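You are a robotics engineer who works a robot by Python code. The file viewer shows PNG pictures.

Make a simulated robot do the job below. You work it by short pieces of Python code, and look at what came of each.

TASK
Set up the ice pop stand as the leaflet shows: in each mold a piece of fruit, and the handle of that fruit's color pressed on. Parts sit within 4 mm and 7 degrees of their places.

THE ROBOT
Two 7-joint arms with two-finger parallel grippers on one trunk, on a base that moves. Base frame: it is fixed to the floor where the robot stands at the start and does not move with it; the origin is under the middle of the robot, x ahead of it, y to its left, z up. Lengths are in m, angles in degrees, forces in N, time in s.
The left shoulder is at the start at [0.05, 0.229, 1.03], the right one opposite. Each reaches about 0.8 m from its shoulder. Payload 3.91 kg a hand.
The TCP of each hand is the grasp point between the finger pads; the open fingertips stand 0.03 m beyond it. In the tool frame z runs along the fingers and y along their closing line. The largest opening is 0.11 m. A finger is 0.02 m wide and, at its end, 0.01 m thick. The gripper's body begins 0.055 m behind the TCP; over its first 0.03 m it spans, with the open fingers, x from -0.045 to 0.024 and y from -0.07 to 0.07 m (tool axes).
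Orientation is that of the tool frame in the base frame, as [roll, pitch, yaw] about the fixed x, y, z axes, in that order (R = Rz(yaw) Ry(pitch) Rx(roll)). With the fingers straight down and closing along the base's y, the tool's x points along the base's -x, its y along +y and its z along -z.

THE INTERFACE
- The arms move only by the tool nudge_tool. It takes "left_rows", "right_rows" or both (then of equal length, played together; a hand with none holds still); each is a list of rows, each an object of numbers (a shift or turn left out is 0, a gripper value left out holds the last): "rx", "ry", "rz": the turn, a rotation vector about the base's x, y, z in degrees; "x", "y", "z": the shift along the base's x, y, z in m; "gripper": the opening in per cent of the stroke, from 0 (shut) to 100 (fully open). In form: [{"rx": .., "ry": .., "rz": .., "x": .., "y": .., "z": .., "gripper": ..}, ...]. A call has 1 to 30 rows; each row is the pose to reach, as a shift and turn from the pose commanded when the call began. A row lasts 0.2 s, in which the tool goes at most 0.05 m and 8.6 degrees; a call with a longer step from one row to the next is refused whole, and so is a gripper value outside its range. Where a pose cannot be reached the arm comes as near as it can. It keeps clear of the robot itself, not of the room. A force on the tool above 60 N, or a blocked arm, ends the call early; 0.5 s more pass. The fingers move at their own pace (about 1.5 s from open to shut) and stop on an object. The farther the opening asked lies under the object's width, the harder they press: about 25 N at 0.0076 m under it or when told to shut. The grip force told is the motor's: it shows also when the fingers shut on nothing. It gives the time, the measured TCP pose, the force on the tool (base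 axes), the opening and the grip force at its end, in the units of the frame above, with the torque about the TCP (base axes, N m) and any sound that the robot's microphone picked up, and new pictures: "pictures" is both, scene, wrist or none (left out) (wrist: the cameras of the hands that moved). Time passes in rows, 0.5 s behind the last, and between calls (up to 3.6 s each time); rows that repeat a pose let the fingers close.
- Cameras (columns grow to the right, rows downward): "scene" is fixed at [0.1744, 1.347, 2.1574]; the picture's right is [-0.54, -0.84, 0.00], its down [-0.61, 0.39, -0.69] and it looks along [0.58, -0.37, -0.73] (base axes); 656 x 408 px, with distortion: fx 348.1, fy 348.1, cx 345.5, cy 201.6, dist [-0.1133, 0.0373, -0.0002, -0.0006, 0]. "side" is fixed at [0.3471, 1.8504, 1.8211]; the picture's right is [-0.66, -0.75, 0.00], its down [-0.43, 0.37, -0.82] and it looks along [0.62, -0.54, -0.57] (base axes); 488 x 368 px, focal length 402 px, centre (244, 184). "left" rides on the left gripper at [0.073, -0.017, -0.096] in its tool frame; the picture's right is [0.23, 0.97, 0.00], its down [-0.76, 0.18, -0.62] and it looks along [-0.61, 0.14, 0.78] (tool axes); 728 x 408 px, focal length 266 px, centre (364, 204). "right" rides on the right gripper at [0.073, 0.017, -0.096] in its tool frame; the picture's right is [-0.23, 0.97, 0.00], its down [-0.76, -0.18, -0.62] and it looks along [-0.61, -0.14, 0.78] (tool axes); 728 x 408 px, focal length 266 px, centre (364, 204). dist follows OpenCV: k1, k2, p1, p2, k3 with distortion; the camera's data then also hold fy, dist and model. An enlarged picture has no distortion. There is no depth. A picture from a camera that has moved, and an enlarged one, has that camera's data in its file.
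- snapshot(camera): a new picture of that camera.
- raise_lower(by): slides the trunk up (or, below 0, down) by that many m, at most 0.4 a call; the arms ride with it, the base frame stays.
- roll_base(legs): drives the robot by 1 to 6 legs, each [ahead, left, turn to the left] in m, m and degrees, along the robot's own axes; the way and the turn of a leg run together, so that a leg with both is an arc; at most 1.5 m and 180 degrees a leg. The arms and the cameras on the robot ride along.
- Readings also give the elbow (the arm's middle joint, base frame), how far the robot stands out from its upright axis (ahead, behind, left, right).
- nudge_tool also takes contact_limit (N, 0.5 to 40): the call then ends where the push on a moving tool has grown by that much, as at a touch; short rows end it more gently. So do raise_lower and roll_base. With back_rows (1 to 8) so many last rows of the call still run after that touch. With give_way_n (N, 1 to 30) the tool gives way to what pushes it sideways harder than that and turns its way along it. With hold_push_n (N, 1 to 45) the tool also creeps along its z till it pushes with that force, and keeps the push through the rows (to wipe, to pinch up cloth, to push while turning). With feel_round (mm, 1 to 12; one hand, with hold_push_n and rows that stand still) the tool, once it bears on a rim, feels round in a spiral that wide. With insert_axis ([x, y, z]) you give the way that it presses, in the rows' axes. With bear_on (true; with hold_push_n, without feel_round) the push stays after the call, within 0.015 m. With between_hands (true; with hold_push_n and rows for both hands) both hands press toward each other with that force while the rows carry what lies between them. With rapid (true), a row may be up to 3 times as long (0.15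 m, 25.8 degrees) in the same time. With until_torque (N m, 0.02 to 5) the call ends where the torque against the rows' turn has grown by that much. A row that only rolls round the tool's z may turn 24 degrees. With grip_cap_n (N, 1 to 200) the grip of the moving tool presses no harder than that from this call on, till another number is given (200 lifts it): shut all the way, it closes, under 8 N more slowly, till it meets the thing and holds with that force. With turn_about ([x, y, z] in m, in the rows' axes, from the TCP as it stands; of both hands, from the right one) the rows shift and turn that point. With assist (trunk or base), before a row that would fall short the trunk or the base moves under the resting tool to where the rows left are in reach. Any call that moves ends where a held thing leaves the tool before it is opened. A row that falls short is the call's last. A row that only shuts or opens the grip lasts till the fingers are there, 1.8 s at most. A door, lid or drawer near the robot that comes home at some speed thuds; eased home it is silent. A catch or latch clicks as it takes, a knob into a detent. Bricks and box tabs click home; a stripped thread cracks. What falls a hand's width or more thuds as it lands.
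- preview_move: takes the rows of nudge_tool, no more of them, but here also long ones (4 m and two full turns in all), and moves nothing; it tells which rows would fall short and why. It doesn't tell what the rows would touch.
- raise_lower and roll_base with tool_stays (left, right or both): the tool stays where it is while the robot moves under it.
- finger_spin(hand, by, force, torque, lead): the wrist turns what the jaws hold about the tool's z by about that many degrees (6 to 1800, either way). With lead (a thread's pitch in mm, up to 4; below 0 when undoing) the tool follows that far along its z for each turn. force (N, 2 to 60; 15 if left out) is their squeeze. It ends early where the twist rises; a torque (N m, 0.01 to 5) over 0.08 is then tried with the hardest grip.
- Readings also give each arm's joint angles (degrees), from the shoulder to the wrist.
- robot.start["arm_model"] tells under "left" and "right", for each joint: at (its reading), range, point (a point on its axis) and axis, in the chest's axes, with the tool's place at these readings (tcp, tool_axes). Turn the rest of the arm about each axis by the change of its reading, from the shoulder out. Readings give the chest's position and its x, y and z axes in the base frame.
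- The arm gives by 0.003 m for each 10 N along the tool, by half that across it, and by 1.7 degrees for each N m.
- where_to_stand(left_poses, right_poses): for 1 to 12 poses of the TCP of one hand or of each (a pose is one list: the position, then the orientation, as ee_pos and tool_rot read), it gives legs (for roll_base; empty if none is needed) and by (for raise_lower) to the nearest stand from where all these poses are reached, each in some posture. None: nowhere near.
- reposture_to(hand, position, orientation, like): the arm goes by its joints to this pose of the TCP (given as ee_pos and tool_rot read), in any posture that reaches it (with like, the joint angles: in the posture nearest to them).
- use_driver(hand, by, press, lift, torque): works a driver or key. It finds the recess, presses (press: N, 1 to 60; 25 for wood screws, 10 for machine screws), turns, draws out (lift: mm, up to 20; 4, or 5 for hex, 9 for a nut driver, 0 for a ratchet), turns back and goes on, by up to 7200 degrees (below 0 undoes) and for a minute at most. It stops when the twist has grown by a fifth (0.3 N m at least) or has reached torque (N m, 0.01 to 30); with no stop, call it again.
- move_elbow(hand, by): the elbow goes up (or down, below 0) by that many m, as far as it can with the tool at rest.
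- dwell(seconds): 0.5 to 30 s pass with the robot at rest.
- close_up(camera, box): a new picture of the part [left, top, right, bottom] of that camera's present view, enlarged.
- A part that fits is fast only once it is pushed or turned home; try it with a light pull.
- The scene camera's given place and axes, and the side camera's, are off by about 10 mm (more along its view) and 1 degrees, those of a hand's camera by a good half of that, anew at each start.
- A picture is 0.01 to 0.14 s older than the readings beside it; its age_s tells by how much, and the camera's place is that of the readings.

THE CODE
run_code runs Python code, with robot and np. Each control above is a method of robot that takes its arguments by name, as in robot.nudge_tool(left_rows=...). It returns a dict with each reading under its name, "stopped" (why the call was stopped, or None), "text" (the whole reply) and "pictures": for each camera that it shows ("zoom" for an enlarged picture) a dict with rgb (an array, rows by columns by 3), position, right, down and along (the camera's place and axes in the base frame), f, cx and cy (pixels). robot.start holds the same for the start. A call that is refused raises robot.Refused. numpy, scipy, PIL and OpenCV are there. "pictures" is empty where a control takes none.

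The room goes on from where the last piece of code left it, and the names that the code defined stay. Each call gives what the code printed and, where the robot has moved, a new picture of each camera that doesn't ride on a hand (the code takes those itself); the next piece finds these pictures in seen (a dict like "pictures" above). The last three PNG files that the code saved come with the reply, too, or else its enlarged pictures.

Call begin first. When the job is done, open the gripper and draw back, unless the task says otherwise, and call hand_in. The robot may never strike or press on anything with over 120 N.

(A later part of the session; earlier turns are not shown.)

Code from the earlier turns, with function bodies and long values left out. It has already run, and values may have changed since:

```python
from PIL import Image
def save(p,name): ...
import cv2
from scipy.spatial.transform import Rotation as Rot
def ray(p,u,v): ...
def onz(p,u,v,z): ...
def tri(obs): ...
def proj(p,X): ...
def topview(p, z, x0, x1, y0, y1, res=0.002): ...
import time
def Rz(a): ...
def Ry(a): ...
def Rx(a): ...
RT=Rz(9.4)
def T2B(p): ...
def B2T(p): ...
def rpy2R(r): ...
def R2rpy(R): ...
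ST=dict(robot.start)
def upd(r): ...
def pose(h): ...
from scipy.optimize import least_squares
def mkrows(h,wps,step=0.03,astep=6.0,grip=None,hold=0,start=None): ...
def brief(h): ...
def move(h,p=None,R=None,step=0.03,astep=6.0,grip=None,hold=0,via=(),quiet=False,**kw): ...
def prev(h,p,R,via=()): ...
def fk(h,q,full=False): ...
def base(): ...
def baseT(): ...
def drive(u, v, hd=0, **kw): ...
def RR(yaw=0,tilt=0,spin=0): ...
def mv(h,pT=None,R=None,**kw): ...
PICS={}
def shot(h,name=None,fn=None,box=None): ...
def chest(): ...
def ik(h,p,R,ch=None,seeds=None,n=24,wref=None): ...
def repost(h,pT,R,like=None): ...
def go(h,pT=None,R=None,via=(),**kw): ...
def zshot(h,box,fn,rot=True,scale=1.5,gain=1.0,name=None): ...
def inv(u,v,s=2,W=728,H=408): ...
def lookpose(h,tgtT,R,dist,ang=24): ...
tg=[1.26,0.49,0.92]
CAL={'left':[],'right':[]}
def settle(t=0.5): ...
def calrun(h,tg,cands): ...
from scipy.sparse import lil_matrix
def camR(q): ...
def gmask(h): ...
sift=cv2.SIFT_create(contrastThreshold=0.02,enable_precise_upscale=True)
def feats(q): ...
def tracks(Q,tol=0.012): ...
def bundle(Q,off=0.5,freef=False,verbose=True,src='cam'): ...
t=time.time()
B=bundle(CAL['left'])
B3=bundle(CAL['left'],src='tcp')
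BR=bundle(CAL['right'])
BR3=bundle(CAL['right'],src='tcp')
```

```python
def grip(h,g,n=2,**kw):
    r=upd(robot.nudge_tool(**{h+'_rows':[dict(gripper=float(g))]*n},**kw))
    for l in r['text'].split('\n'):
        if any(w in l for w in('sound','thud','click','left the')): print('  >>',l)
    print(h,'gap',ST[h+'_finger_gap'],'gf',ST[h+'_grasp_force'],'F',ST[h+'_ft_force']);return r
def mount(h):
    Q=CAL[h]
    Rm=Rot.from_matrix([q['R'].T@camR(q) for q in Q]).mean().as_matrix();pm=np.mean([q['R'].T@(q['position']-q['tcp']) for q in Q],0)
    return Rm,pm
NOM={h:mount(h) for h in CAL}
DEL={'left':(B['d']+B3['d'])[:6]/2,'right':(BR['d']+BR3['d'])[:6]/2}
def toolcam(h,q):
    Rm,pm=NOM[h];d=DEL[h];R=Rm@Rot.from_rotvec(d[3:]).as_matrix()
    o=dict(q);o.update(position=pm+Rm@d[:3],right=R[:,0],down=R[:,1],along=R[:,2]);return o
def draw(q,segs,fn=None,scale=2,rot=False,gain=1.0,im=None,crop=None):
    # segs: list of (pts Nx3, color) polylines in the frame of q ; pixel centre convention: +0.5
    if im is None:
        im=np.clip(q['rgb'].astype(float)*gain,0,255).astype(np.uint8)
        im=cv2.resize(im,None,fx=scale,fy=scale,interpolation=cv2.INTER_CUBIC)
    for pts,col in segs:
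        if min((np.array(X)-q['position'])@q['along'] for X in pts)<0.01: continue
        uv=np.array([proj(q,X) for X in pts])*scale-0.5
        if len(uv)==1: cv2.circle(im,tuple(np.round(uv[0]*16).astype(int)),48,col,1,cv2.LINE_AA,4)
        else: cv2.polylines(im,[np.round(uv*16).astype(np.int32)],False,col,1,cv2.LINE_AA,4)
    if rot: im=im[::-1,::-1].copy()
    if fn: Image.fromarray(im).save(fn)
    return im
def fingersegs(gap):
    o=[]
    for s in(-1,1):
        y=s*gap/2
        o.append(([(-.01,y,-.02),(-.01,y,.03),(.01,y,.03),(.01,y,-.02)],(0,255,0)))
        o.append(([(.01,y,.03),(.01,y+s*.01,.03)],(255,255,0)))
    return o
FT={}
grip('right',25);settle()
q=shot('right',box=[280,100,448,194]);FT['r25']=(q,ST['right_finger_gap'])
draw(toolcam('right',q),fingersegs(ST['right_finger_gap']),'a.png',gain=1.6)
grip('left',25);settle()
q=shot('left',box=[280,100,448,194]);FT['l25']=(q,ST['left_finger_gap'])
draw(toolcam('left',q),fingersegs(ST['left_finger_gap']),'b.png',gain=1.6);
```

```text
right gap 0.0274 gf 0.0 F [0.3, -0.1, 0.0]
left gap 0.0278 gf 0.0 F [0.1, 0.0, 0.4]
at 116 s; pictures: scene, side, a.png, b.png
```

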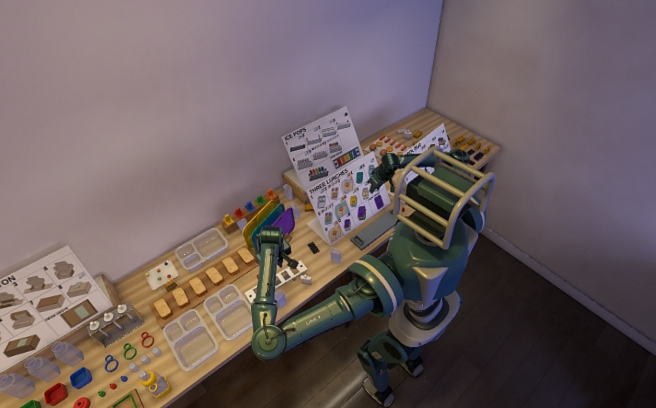

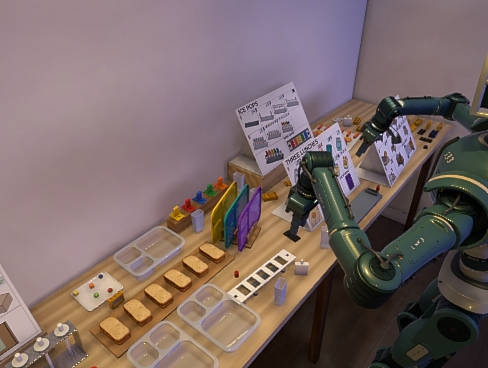

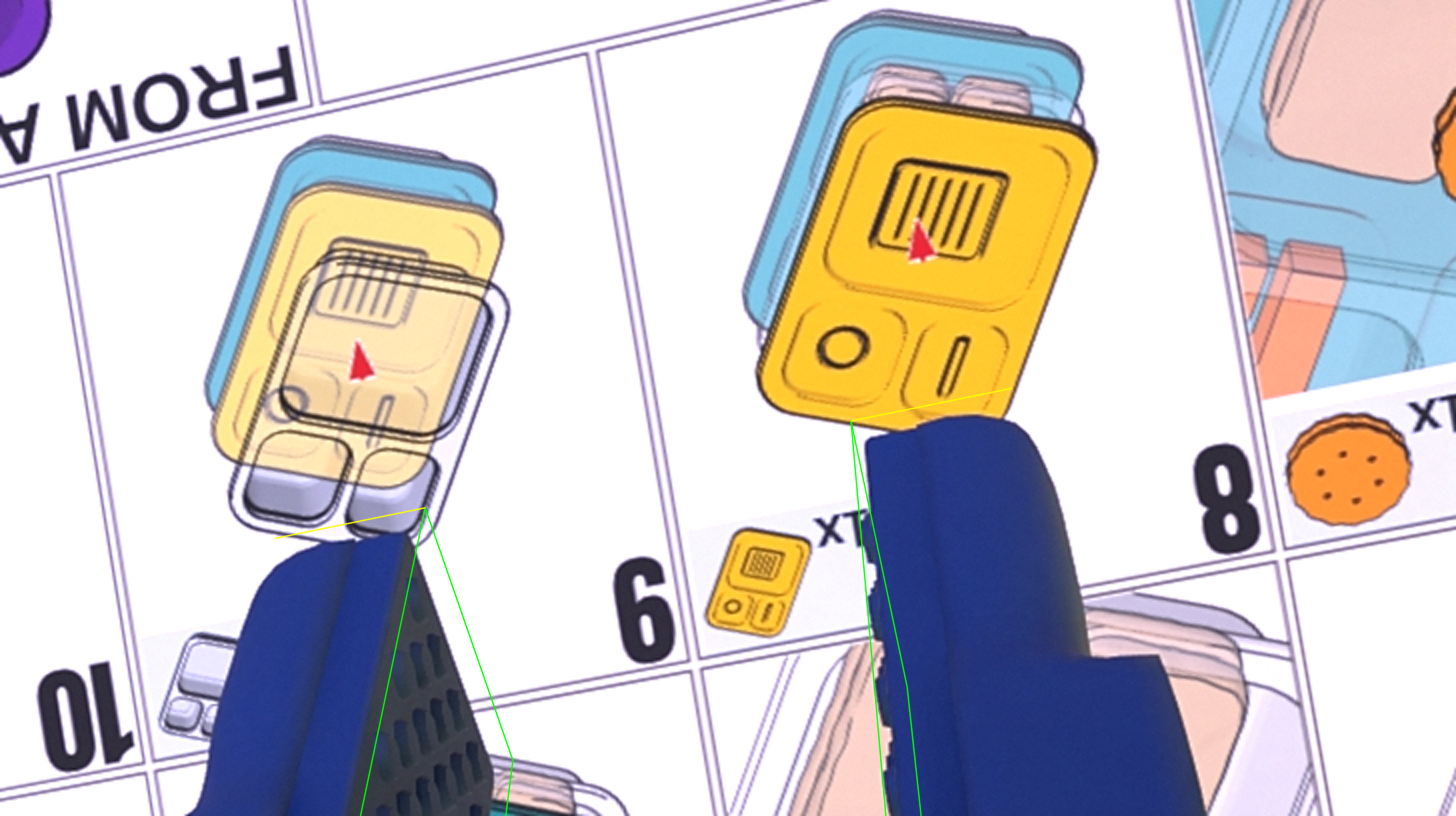

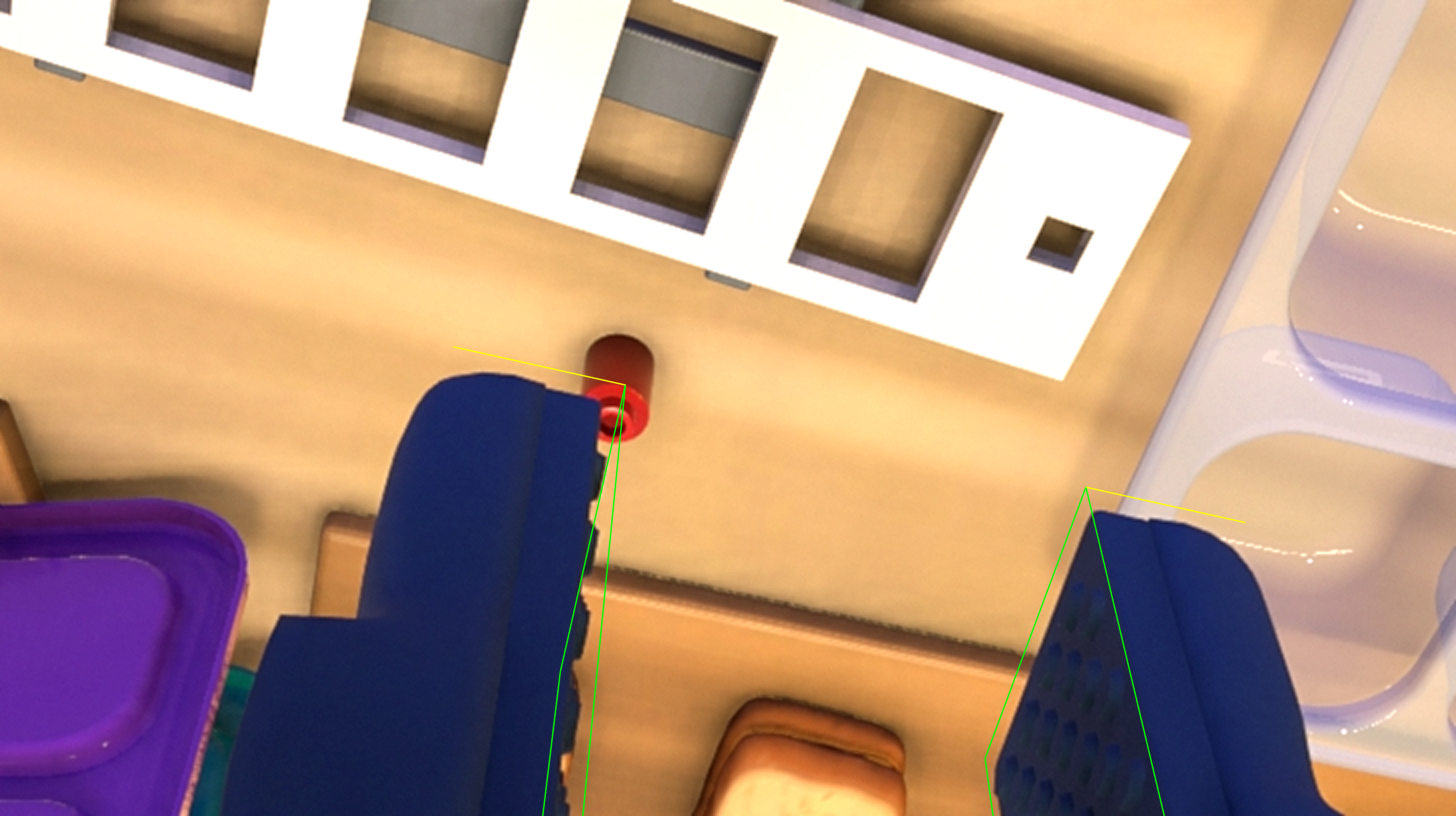

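```python
ims=[]
for h in('right','left'):
    grip(h,100);settle();g=ST[h+'_finger_gap'];row=[]
    q0=toolcam(h,PICS['L0'])
    for s in(-1,1):
        u,v=proj(q0,[.01,s*g/2,.03]);q=shot(h,box=[u-60,v-34,u+61,v+34]);FT[h+str(s)]=(q,g)
        row.append(draw(toolcam(h,q),fingersegs(g),scale=1,gain=1.6))
    ims.append(np.hstack(row))
Image.fromarray(np.vstack(ims)).save('a.png')
```

```text
right gap 0.1097 gf 0.0 F [-0.4, -0.5, -1.2]
left gap 0.1102 gf 0.0 F [-0.4, 0.6, 0.1]
at 120 s; pictures: scene, side, a.png
```

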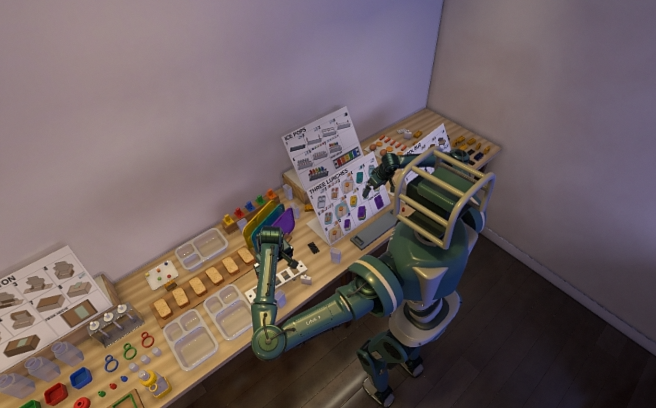

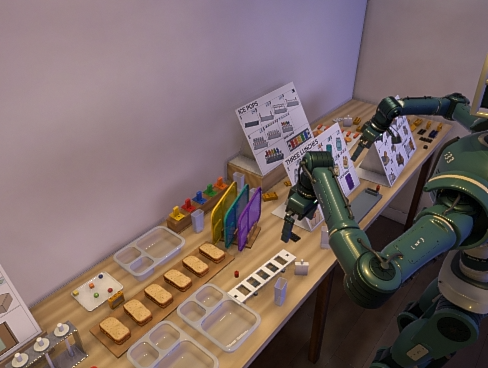

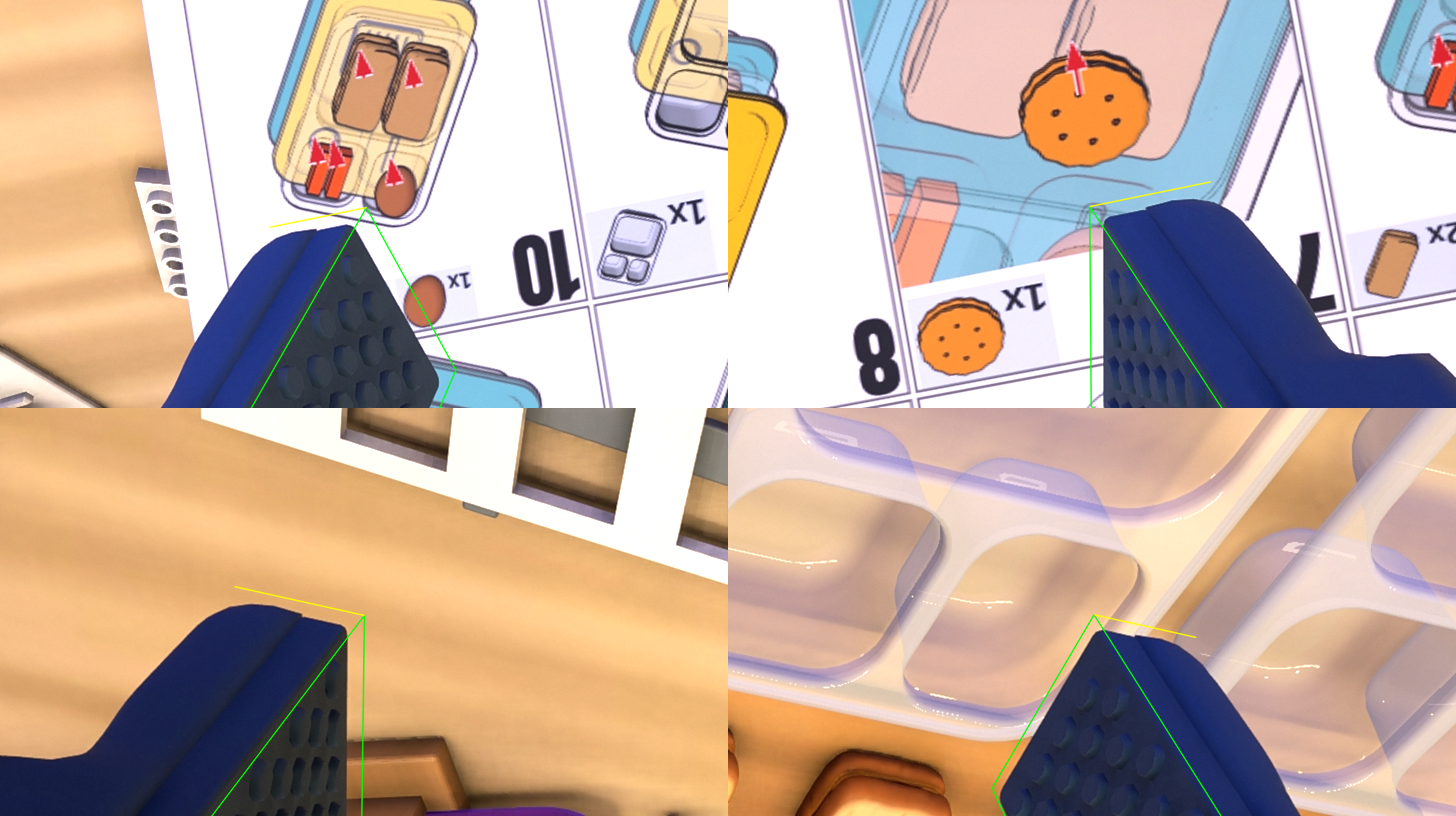

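```python
obsF=[('right','r25',-1,409/2,534.5/2),('right','r25',1,866.5/2,438.5/2),('left','l25',-1,601/2,401.5/2),('left','l25',1,1097/2,512.5/2),
('right','right-1',-1,350.5,225.5),('right','right1',1,376.5,216.5),('left','left-1',-1,347,219.5),('left','left1',1,370,224.5)]
D0={h:DEL[h].copy() for h in DEL}
def f(x):
    DEL['left']=D0['left']+x[:6];DEL['right']=D0['right']+x[6:12];a,b,c=x[12:]
    r=[]
    for h,k,s,u,v in obsF:
        q,g=FT[k];g=0.11 if g>.1 else 0.0275
        r+=list((proj(toolcam(h,q),[.0095+a,s*(g/2+b),.029+c])-[u,v])/1.0)
    sd=np.array([.0004,.0005,.0012,.001,.0013,.0012])
    return np.r_[r,x[:6]/sd,x[6:12]/sd,a/.0005,b/.002,c/.001]
s=least_squares(f,np.zeros(15),x_scale=1e-3);print(s.x*1000,f(s.x)[:16]);print(DEL)
def fix(q):
    h=q['hand'];Rm,pm=NOM[h];d=DEL[h]
    if 'raw' not in q: q['raw']=(np.array(q['position'],float),camR(q))
    P,R=q['raw']
    R2=q['R']@Rm;P2=q['tcp']+q['R']@pm
    Rn=Rot.from_matrix([R,R2]).mean([2,1]).as_matrix();Pn=(P+P2)/2
    R=Rn@Rot.from_rotvec(d[3:]).as_matrix();P=Pn+Rn@d[:3]
    # all fixed pictures live in the T frame
    R=RT.T@R;q.update(position=B2T(P),right=R[:,0],down=R[:,1],along=R[:,2],Rtool=RT.T@Rn@Rm.T,ptool=B2T(Pn-Rn@Rm.T@pm));return q
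def look(h,name=None,box=None,fn=None,scale=2,gain=1.0,at=None,zoom=6,segs=()):
    if at is not None:
        q0=dict(f=266.,cx=364.,cy=204.);p,R=pose(h);c=toolcam(h,q0)
        u,v=proj(c,R.T@(T2B(at)-p));w,hh=728/zoom,408/zoom
        l=np.clip(u-w/2,0,728-w-1);t=np.clip(v-hh/2,0,408-hh-1);box=[l,t,int(l)+np.ceil(w),int(t)+np.ceil(hh)]
    q=fix(shot(h,None,None,box))
    if name: PICS[name]=q
    if fn: draw(q,segs,fn,scale,True,gain)
    return q
def px(q,u,v,s=2):
    # pixel in the rotated, scaled display -> picture coords
    H,W=q['rgb'].shape[:2];return (q,W-(u+.5)/s,H-(v+.5)/s)
for h in CAL:
    for q in CAL[h]: fix(q)
go('right',[1.08,0.5,1.02],RR(0,0));settle();look('right','b1',fn='a.png')
```

```text
[ 0.1658 -0.0202 -0.5603  0.0666  0.8003 -1.0526  0.1917 -0.1458 -0.0054  0.2265  0.2711  1.5069 -0.1768  1.0963 -0.1067] [-1.9922 -0.9679  0.6126 -0.16    0.6434  0.8013 -1.576  -0.1883  0.6854 -0.3742  0.4042  1.0495 -0.014   0.2142  0.7945 -0.7262]
{'left': array([-0.0039, -0.0005,  0.0044,  0.0067, -0.0031, -0.0095]), 'right': array([ 0.003 , -0.0014, -0.0056, -0.0031,  0.0041, -0.0045])}
right T [1.0811 0.5007 1.0204] rpyT [180.    0.1 179.7] F [0.7, -0.4, 0.7] gap 0.1097 gf 0.1 q [76.9, 48.8, -82.3, 115.8, 81.3, -91.8, 66.3] elbT [0.9401 0.2347 1.2051]
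   err mm 1.3 deg 0.3
at 122 s; pictures: scene, side, a.png
```

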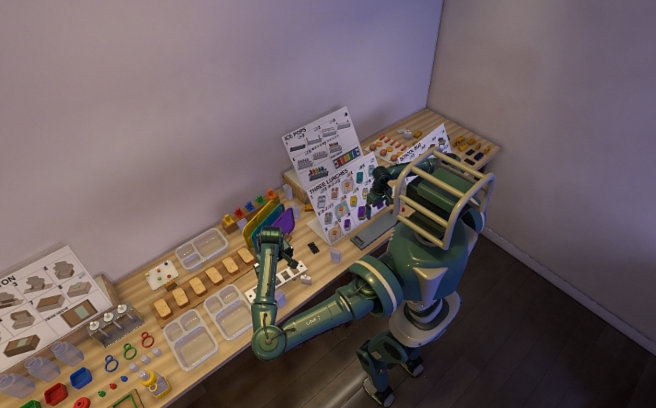

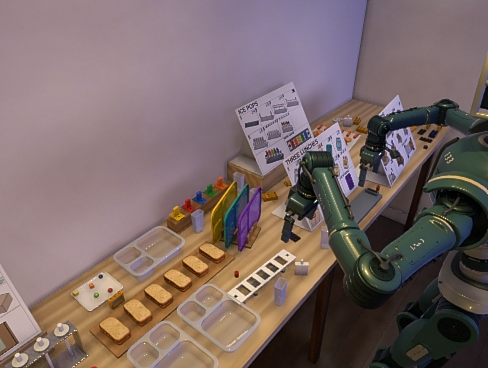

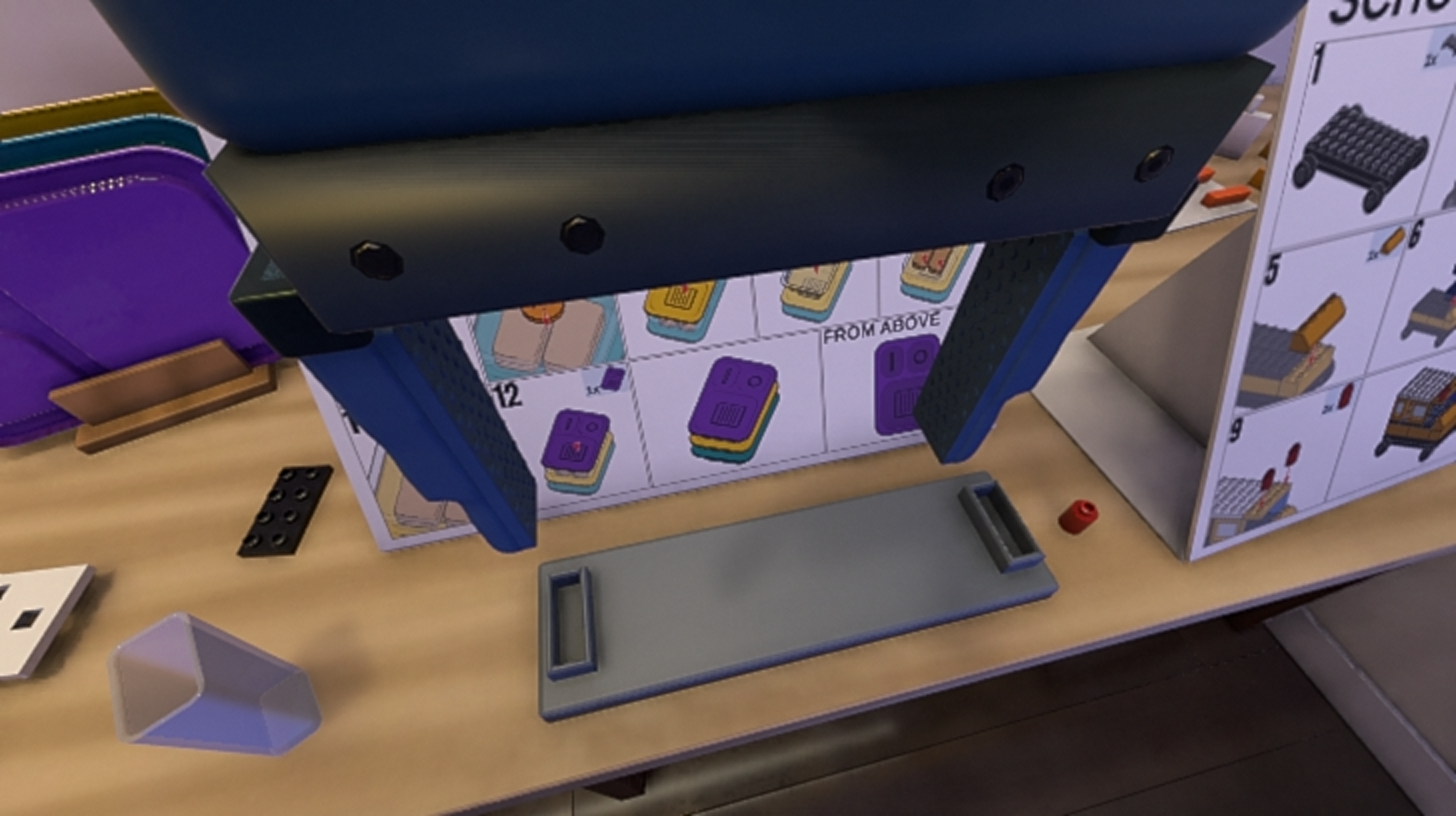

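```python
q=PICS['b1']
sL=onz(*px(q,570,620),0.78);sR=onz(*px(q,1000,522),0.78);print(sL,sR)
look('right','sL1',at=sL,zoom=4.5,fn='a.png');look('right','sR1',at=sR,zoom=4.5,fn='b.png')
go('right',[1.08,0.36,0.98],RR(0,0));settle()
look('right','b2');look('right','sL2',at=sL,zoom=4,fn='c.png');look('right','sR2',at=sR,zoom=4);
```

```text
[1.1289 0.5934 0.78  ] [1.1286 0.2983 0.78  ]
right T [1.0788 0.358  0.9795] rpyT [179.9   0.1 179.7] F [-0.6, 0.3, -0.2] gap 0.1097 gf 0.0 q [71.0, 69.4, -83.2, 112.1, 79.6, -82.1, 42.9] elbT [0.8458 0.1719 1.2116]
   err mm 2.4 deg 0.3
at 124 s; pictures: scene, side, a.png, b.png, c.png
```

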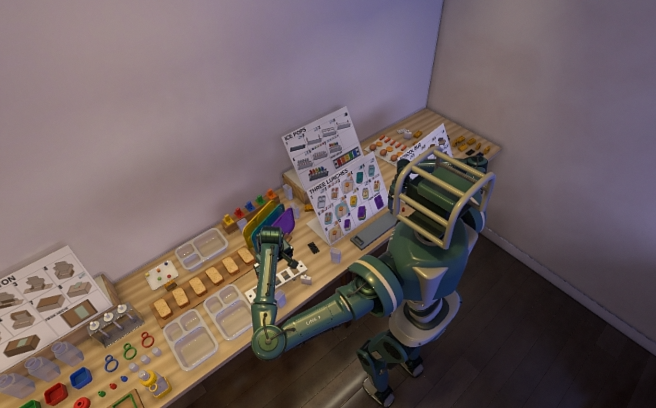

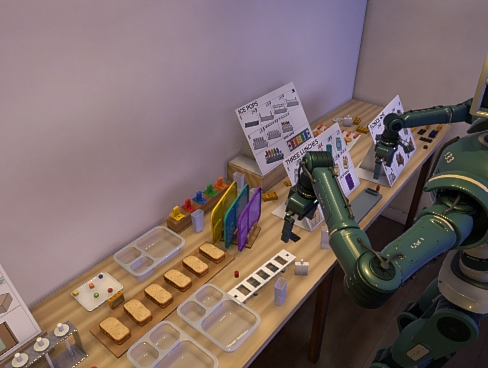

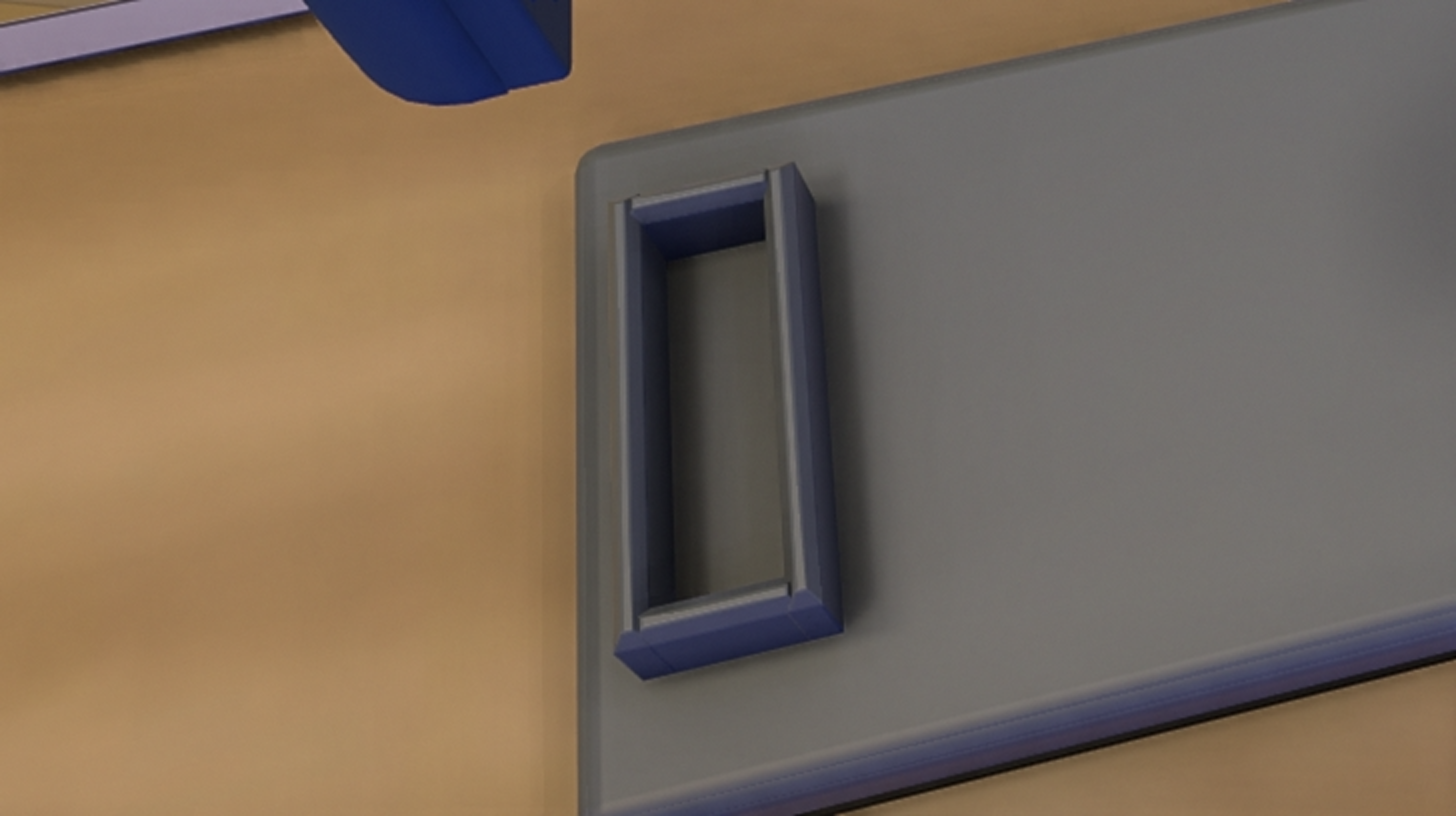

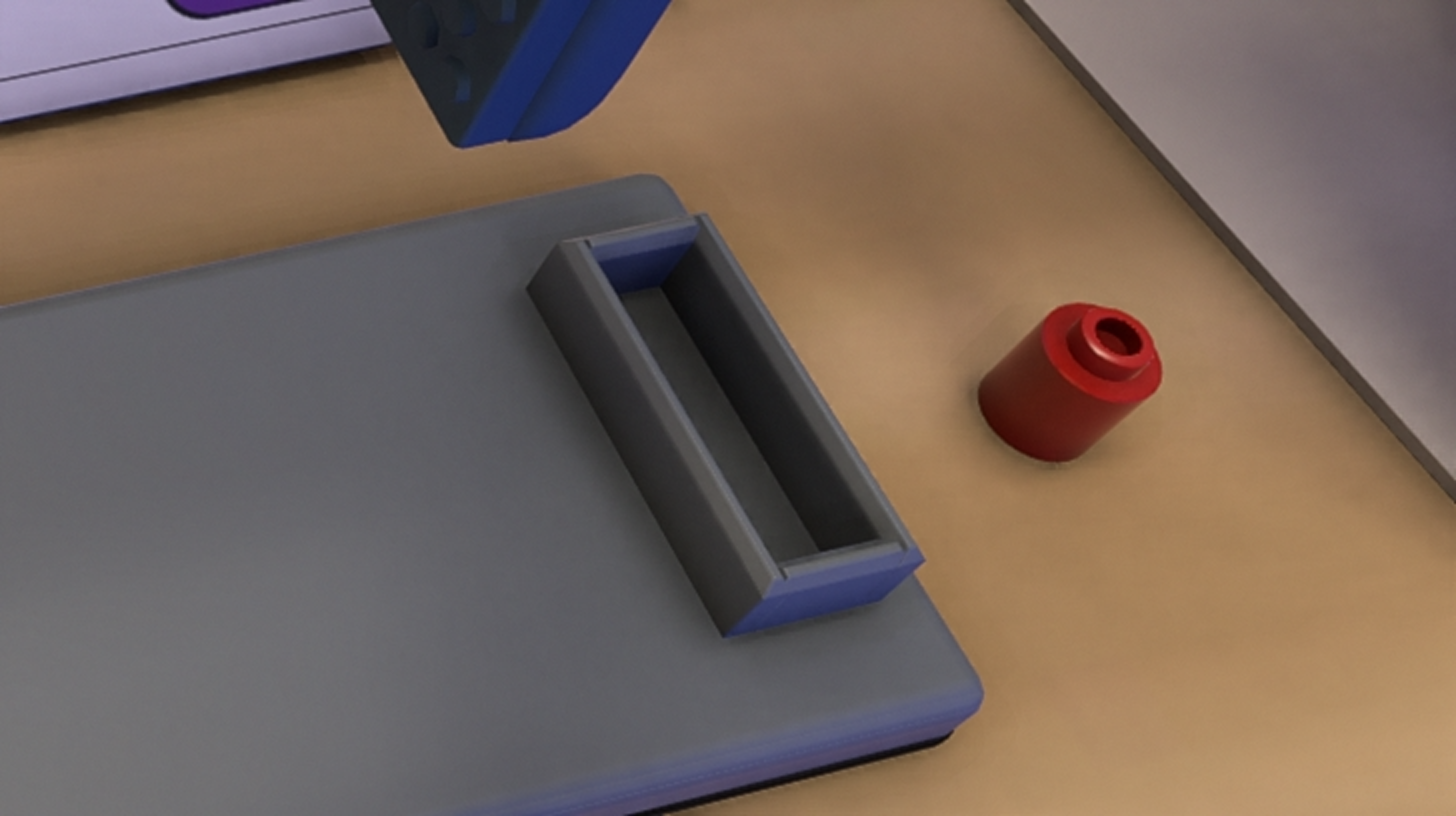

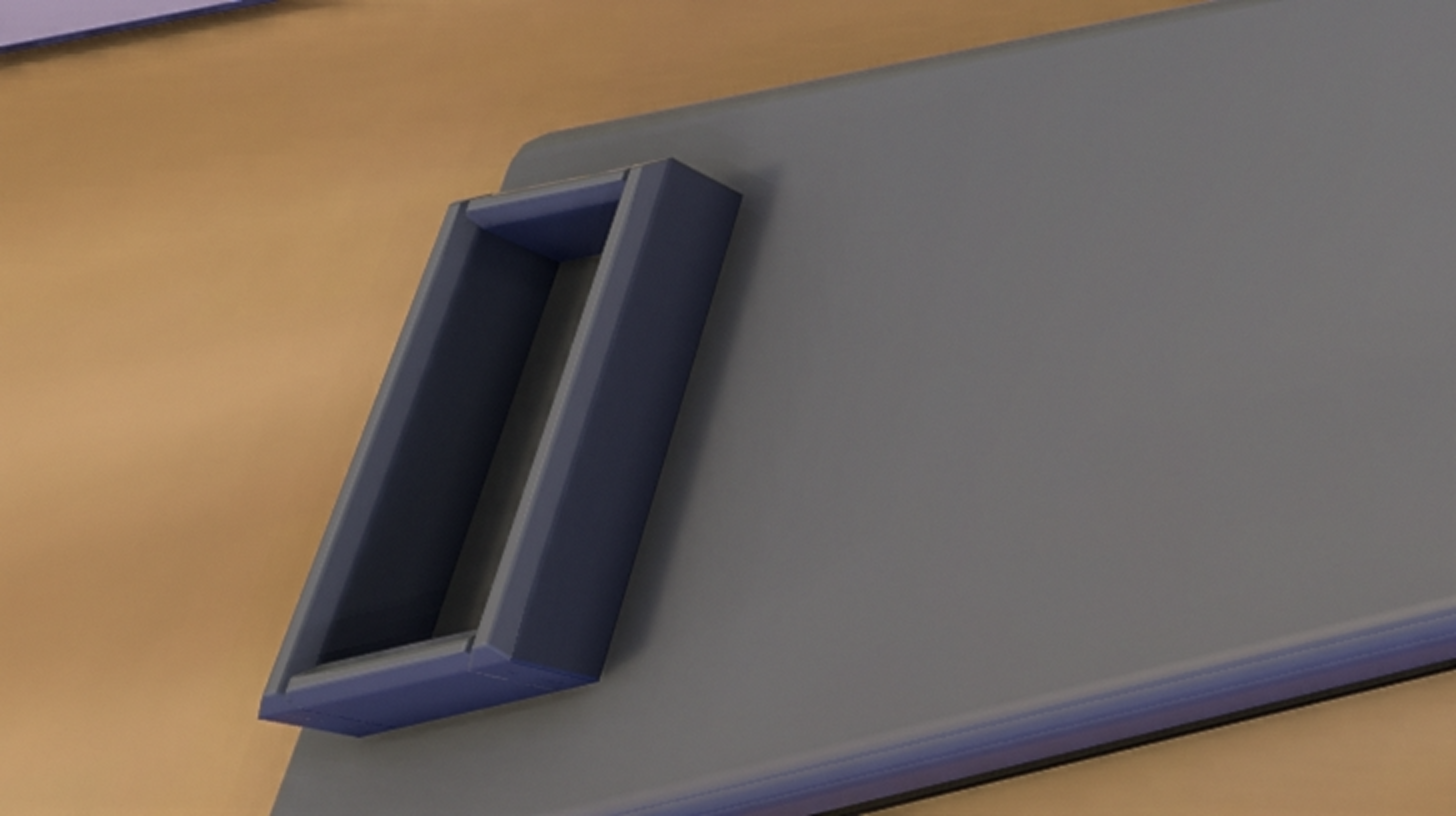

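```python
draw(PICS['sR2'],[],'a.png',2,True);draw(PICS['b2'],[],'b.png',2,True);
```

```text
at 124 s; pictures: a.png, b.png
```

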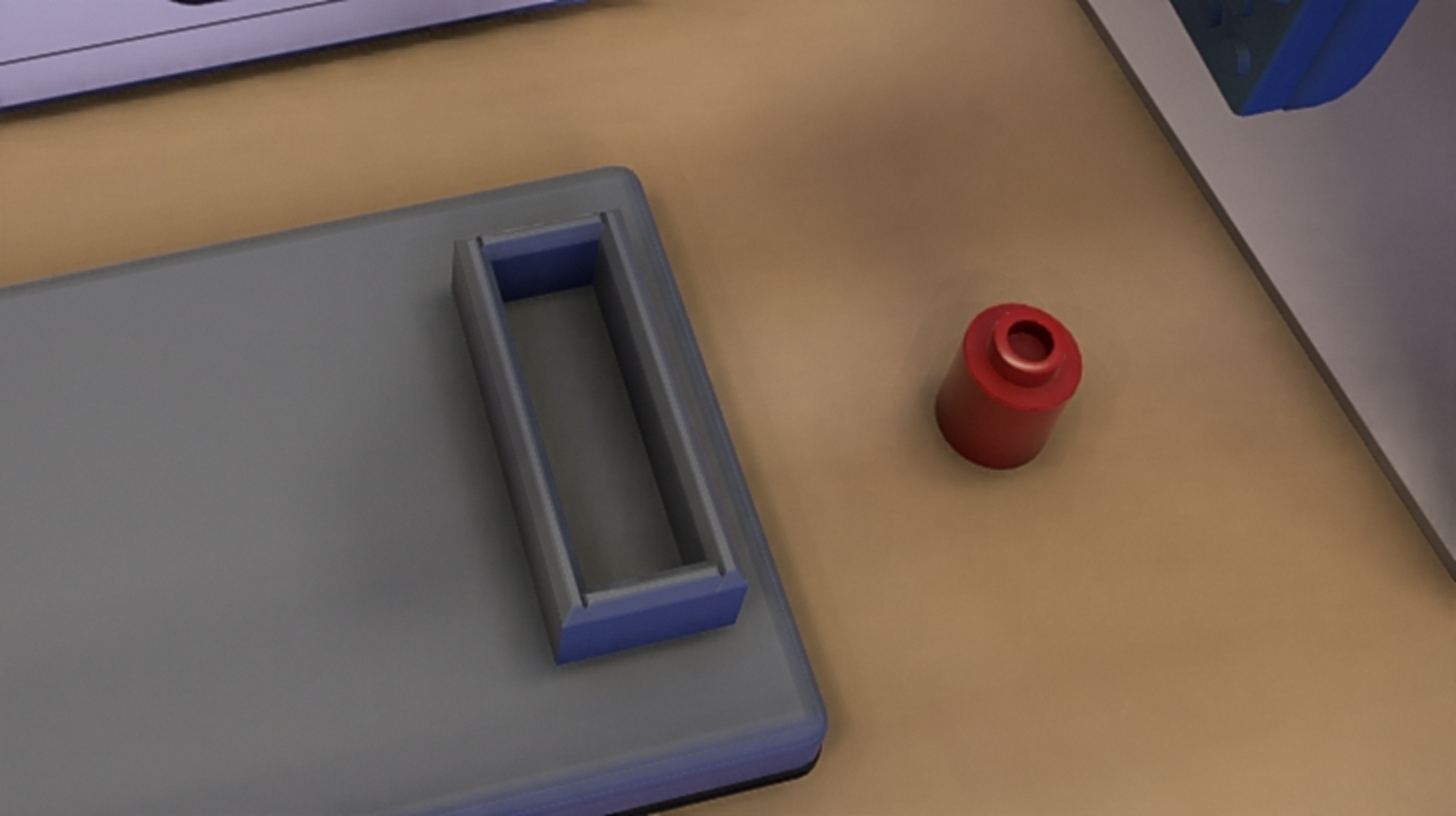

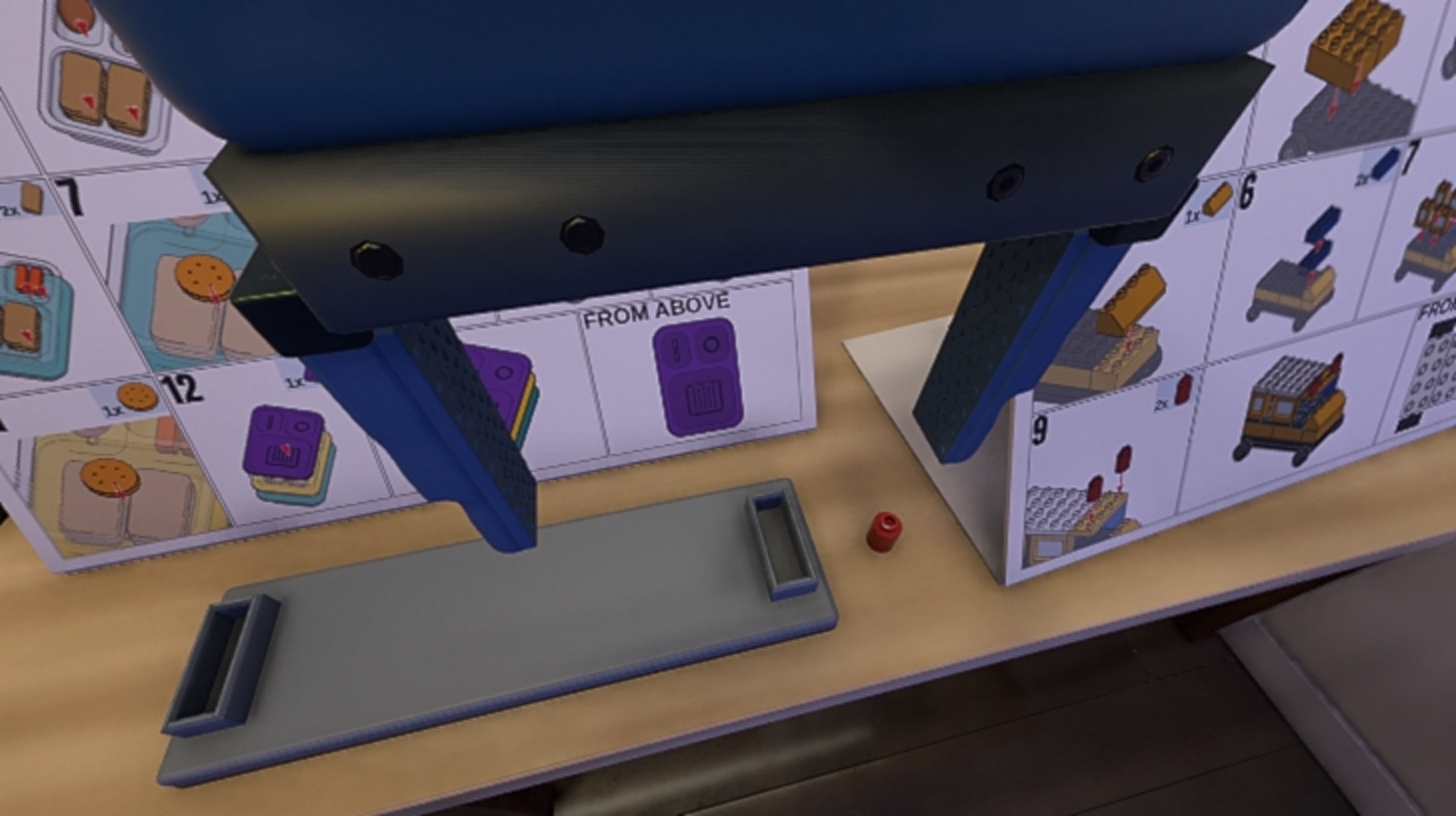

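```python
def T3(name,*o):
    X,e=tri([px(PICS[k],u,v) for k,u,v in o]);print(name,X,np.round(np.array(e)*1000,2));return X
T3('L outer bottom near-right',('sL1',843,631),('sL2',599,681))
T3('L outer bottom near-left',('sL1',644,680),('sL2',359,738))
T3('L outer bottom far-right',('sL1',816,203),('sL2',742,196))
T3('L inner bottom far-left',('sL1',667,263),('sL2',559,263))
T3('L outer shoulder near-left',('sL1',614,655),('sL2',258,717))
T3('L ridge near-right',('sL1',806,588),('sL2',492,643))
T3('L ridge far-right',('sL1',790,163),('sL2',667,158))
T3('R outer bottom near-left',('sR1',724,637),('sR2',557,664))
T3('R outer bottom near-right',('sR1',881,599),('sR2',734,623))
T3('R outer bottom far-left',('sR1',526,289),('sR2',451,285))
T3('R inner bottom far-right',('sR1',661,286),('sR2',592,285))
T3('R outer shoulder near-right',('sR1',925,561),('sR2',747,585))
T3('red top',('sR1',1119,336),('sR2',1031,341))
T3('bus BL',('b1',1191,560),('b2',1007,585))
T3('lunch BL',('b1',385,551),('b2',58,573))
T3('bus foot',('b1',1031,0+392),('b2',900,400));
```

```text
L outer bottom near-right [1.0859 0.573  0.8172] [0.31 0.31]
L outer bottom near-left [1.0858 0.5955 0.8176] [0.3 0.3]
L outer bottom far-right [1.1381 0.5724 0.8176] [0.09 0.09]
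L inner bottom far-left [1.1345 0.5914 0.8176] [0.13 0.13]
L outer shoulder near-left [1.0858 0.5956 0.8304] [0.11 0.11]
L ridge near-right [1.0876 0.5743 0.8313] [0.25 0.25]
L ridge far-right [1.1386 0.5732 0.8299] [0.11 0.11]
R outer bottom near-left [1.0852 0.3398 0.8162] [0.37 0.37]
R outer bottom near-right [1.085  0.3171 0.8164] [0.41 0.41]
R outer bottom far-left [1.1381 0.3397 0.8161] [0.15 0.15]
R inner bottom far-right [1.1338 0.3208 0.8163] [0.37 0.37]
R outer shoulder near-right [1.085  0.3171 0.8288] [0.33 0.33]
red top [1.1088 0.2691 0.8249] [0.46 0.46]
bus BL [1.0682 0.2184 0.8093] [0.65 0.65]
lunch BL [1.1854 0.6959 0.8094] [0.11 0.11]
bus foot [1.2494 0.1764 0.7411] [5.6 5.6]
at 124 s; pictures: none, as the robot has not moved
```

```python
go('right',[1.03,0.38,1.1],RR(0,0),quiet=True)
go('left',[1.09,1.02,1.04],RR(0,0));settle();look('left','k1',fn='a.png')
go('left',[1.10,0.82,1.04],RR(0,0));settle();look('left','k2',fn='b.png')
go('left',[1.2,0.9,1.2],RR(0,5));settle();look('left','k3',fn='c.png');
```

```text
left T [1.0911 1.0189 1.0402] rpyT [-180.     0.1 -179.9] F [-0.5, 0.9, -1.6] gap 0.1102 gf 0.0 q [78.1, 71.0, -80.1, 111.7, 85.9, -90.1, 40.9] elbT [0.8477 1.198  1.2314]
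   err mm 1.6 deg 0.1
left T [1.0991 0.8216 1.0385] rpyT [ 179.9    0.2 -179.8] F [-0.4, -0.5, 0.3] gap 0.1102 gf 0.1 q [81.2, 40.0, -83.8, 110.7, 83.6, -92.9, 70.8] elbT [0.9802 1.0971 1.2154]
   err mm 2.4 deg 0.3
left T [1.1984 0.901  1.2024] rpyT [-179.9    4.8  179.9] F [0.8, 0.2, -0.4] gap 0.1102 gf 0.1 q [100.6, 40.1, -79.4, 85.4, 93.5, -104.7, 46.5] elbT [0.978  1.0983 1.2965]
   err mm 3.0 deg 0.2
at 132 s; pictures: scene, side, a.png, b.png, c.png
```

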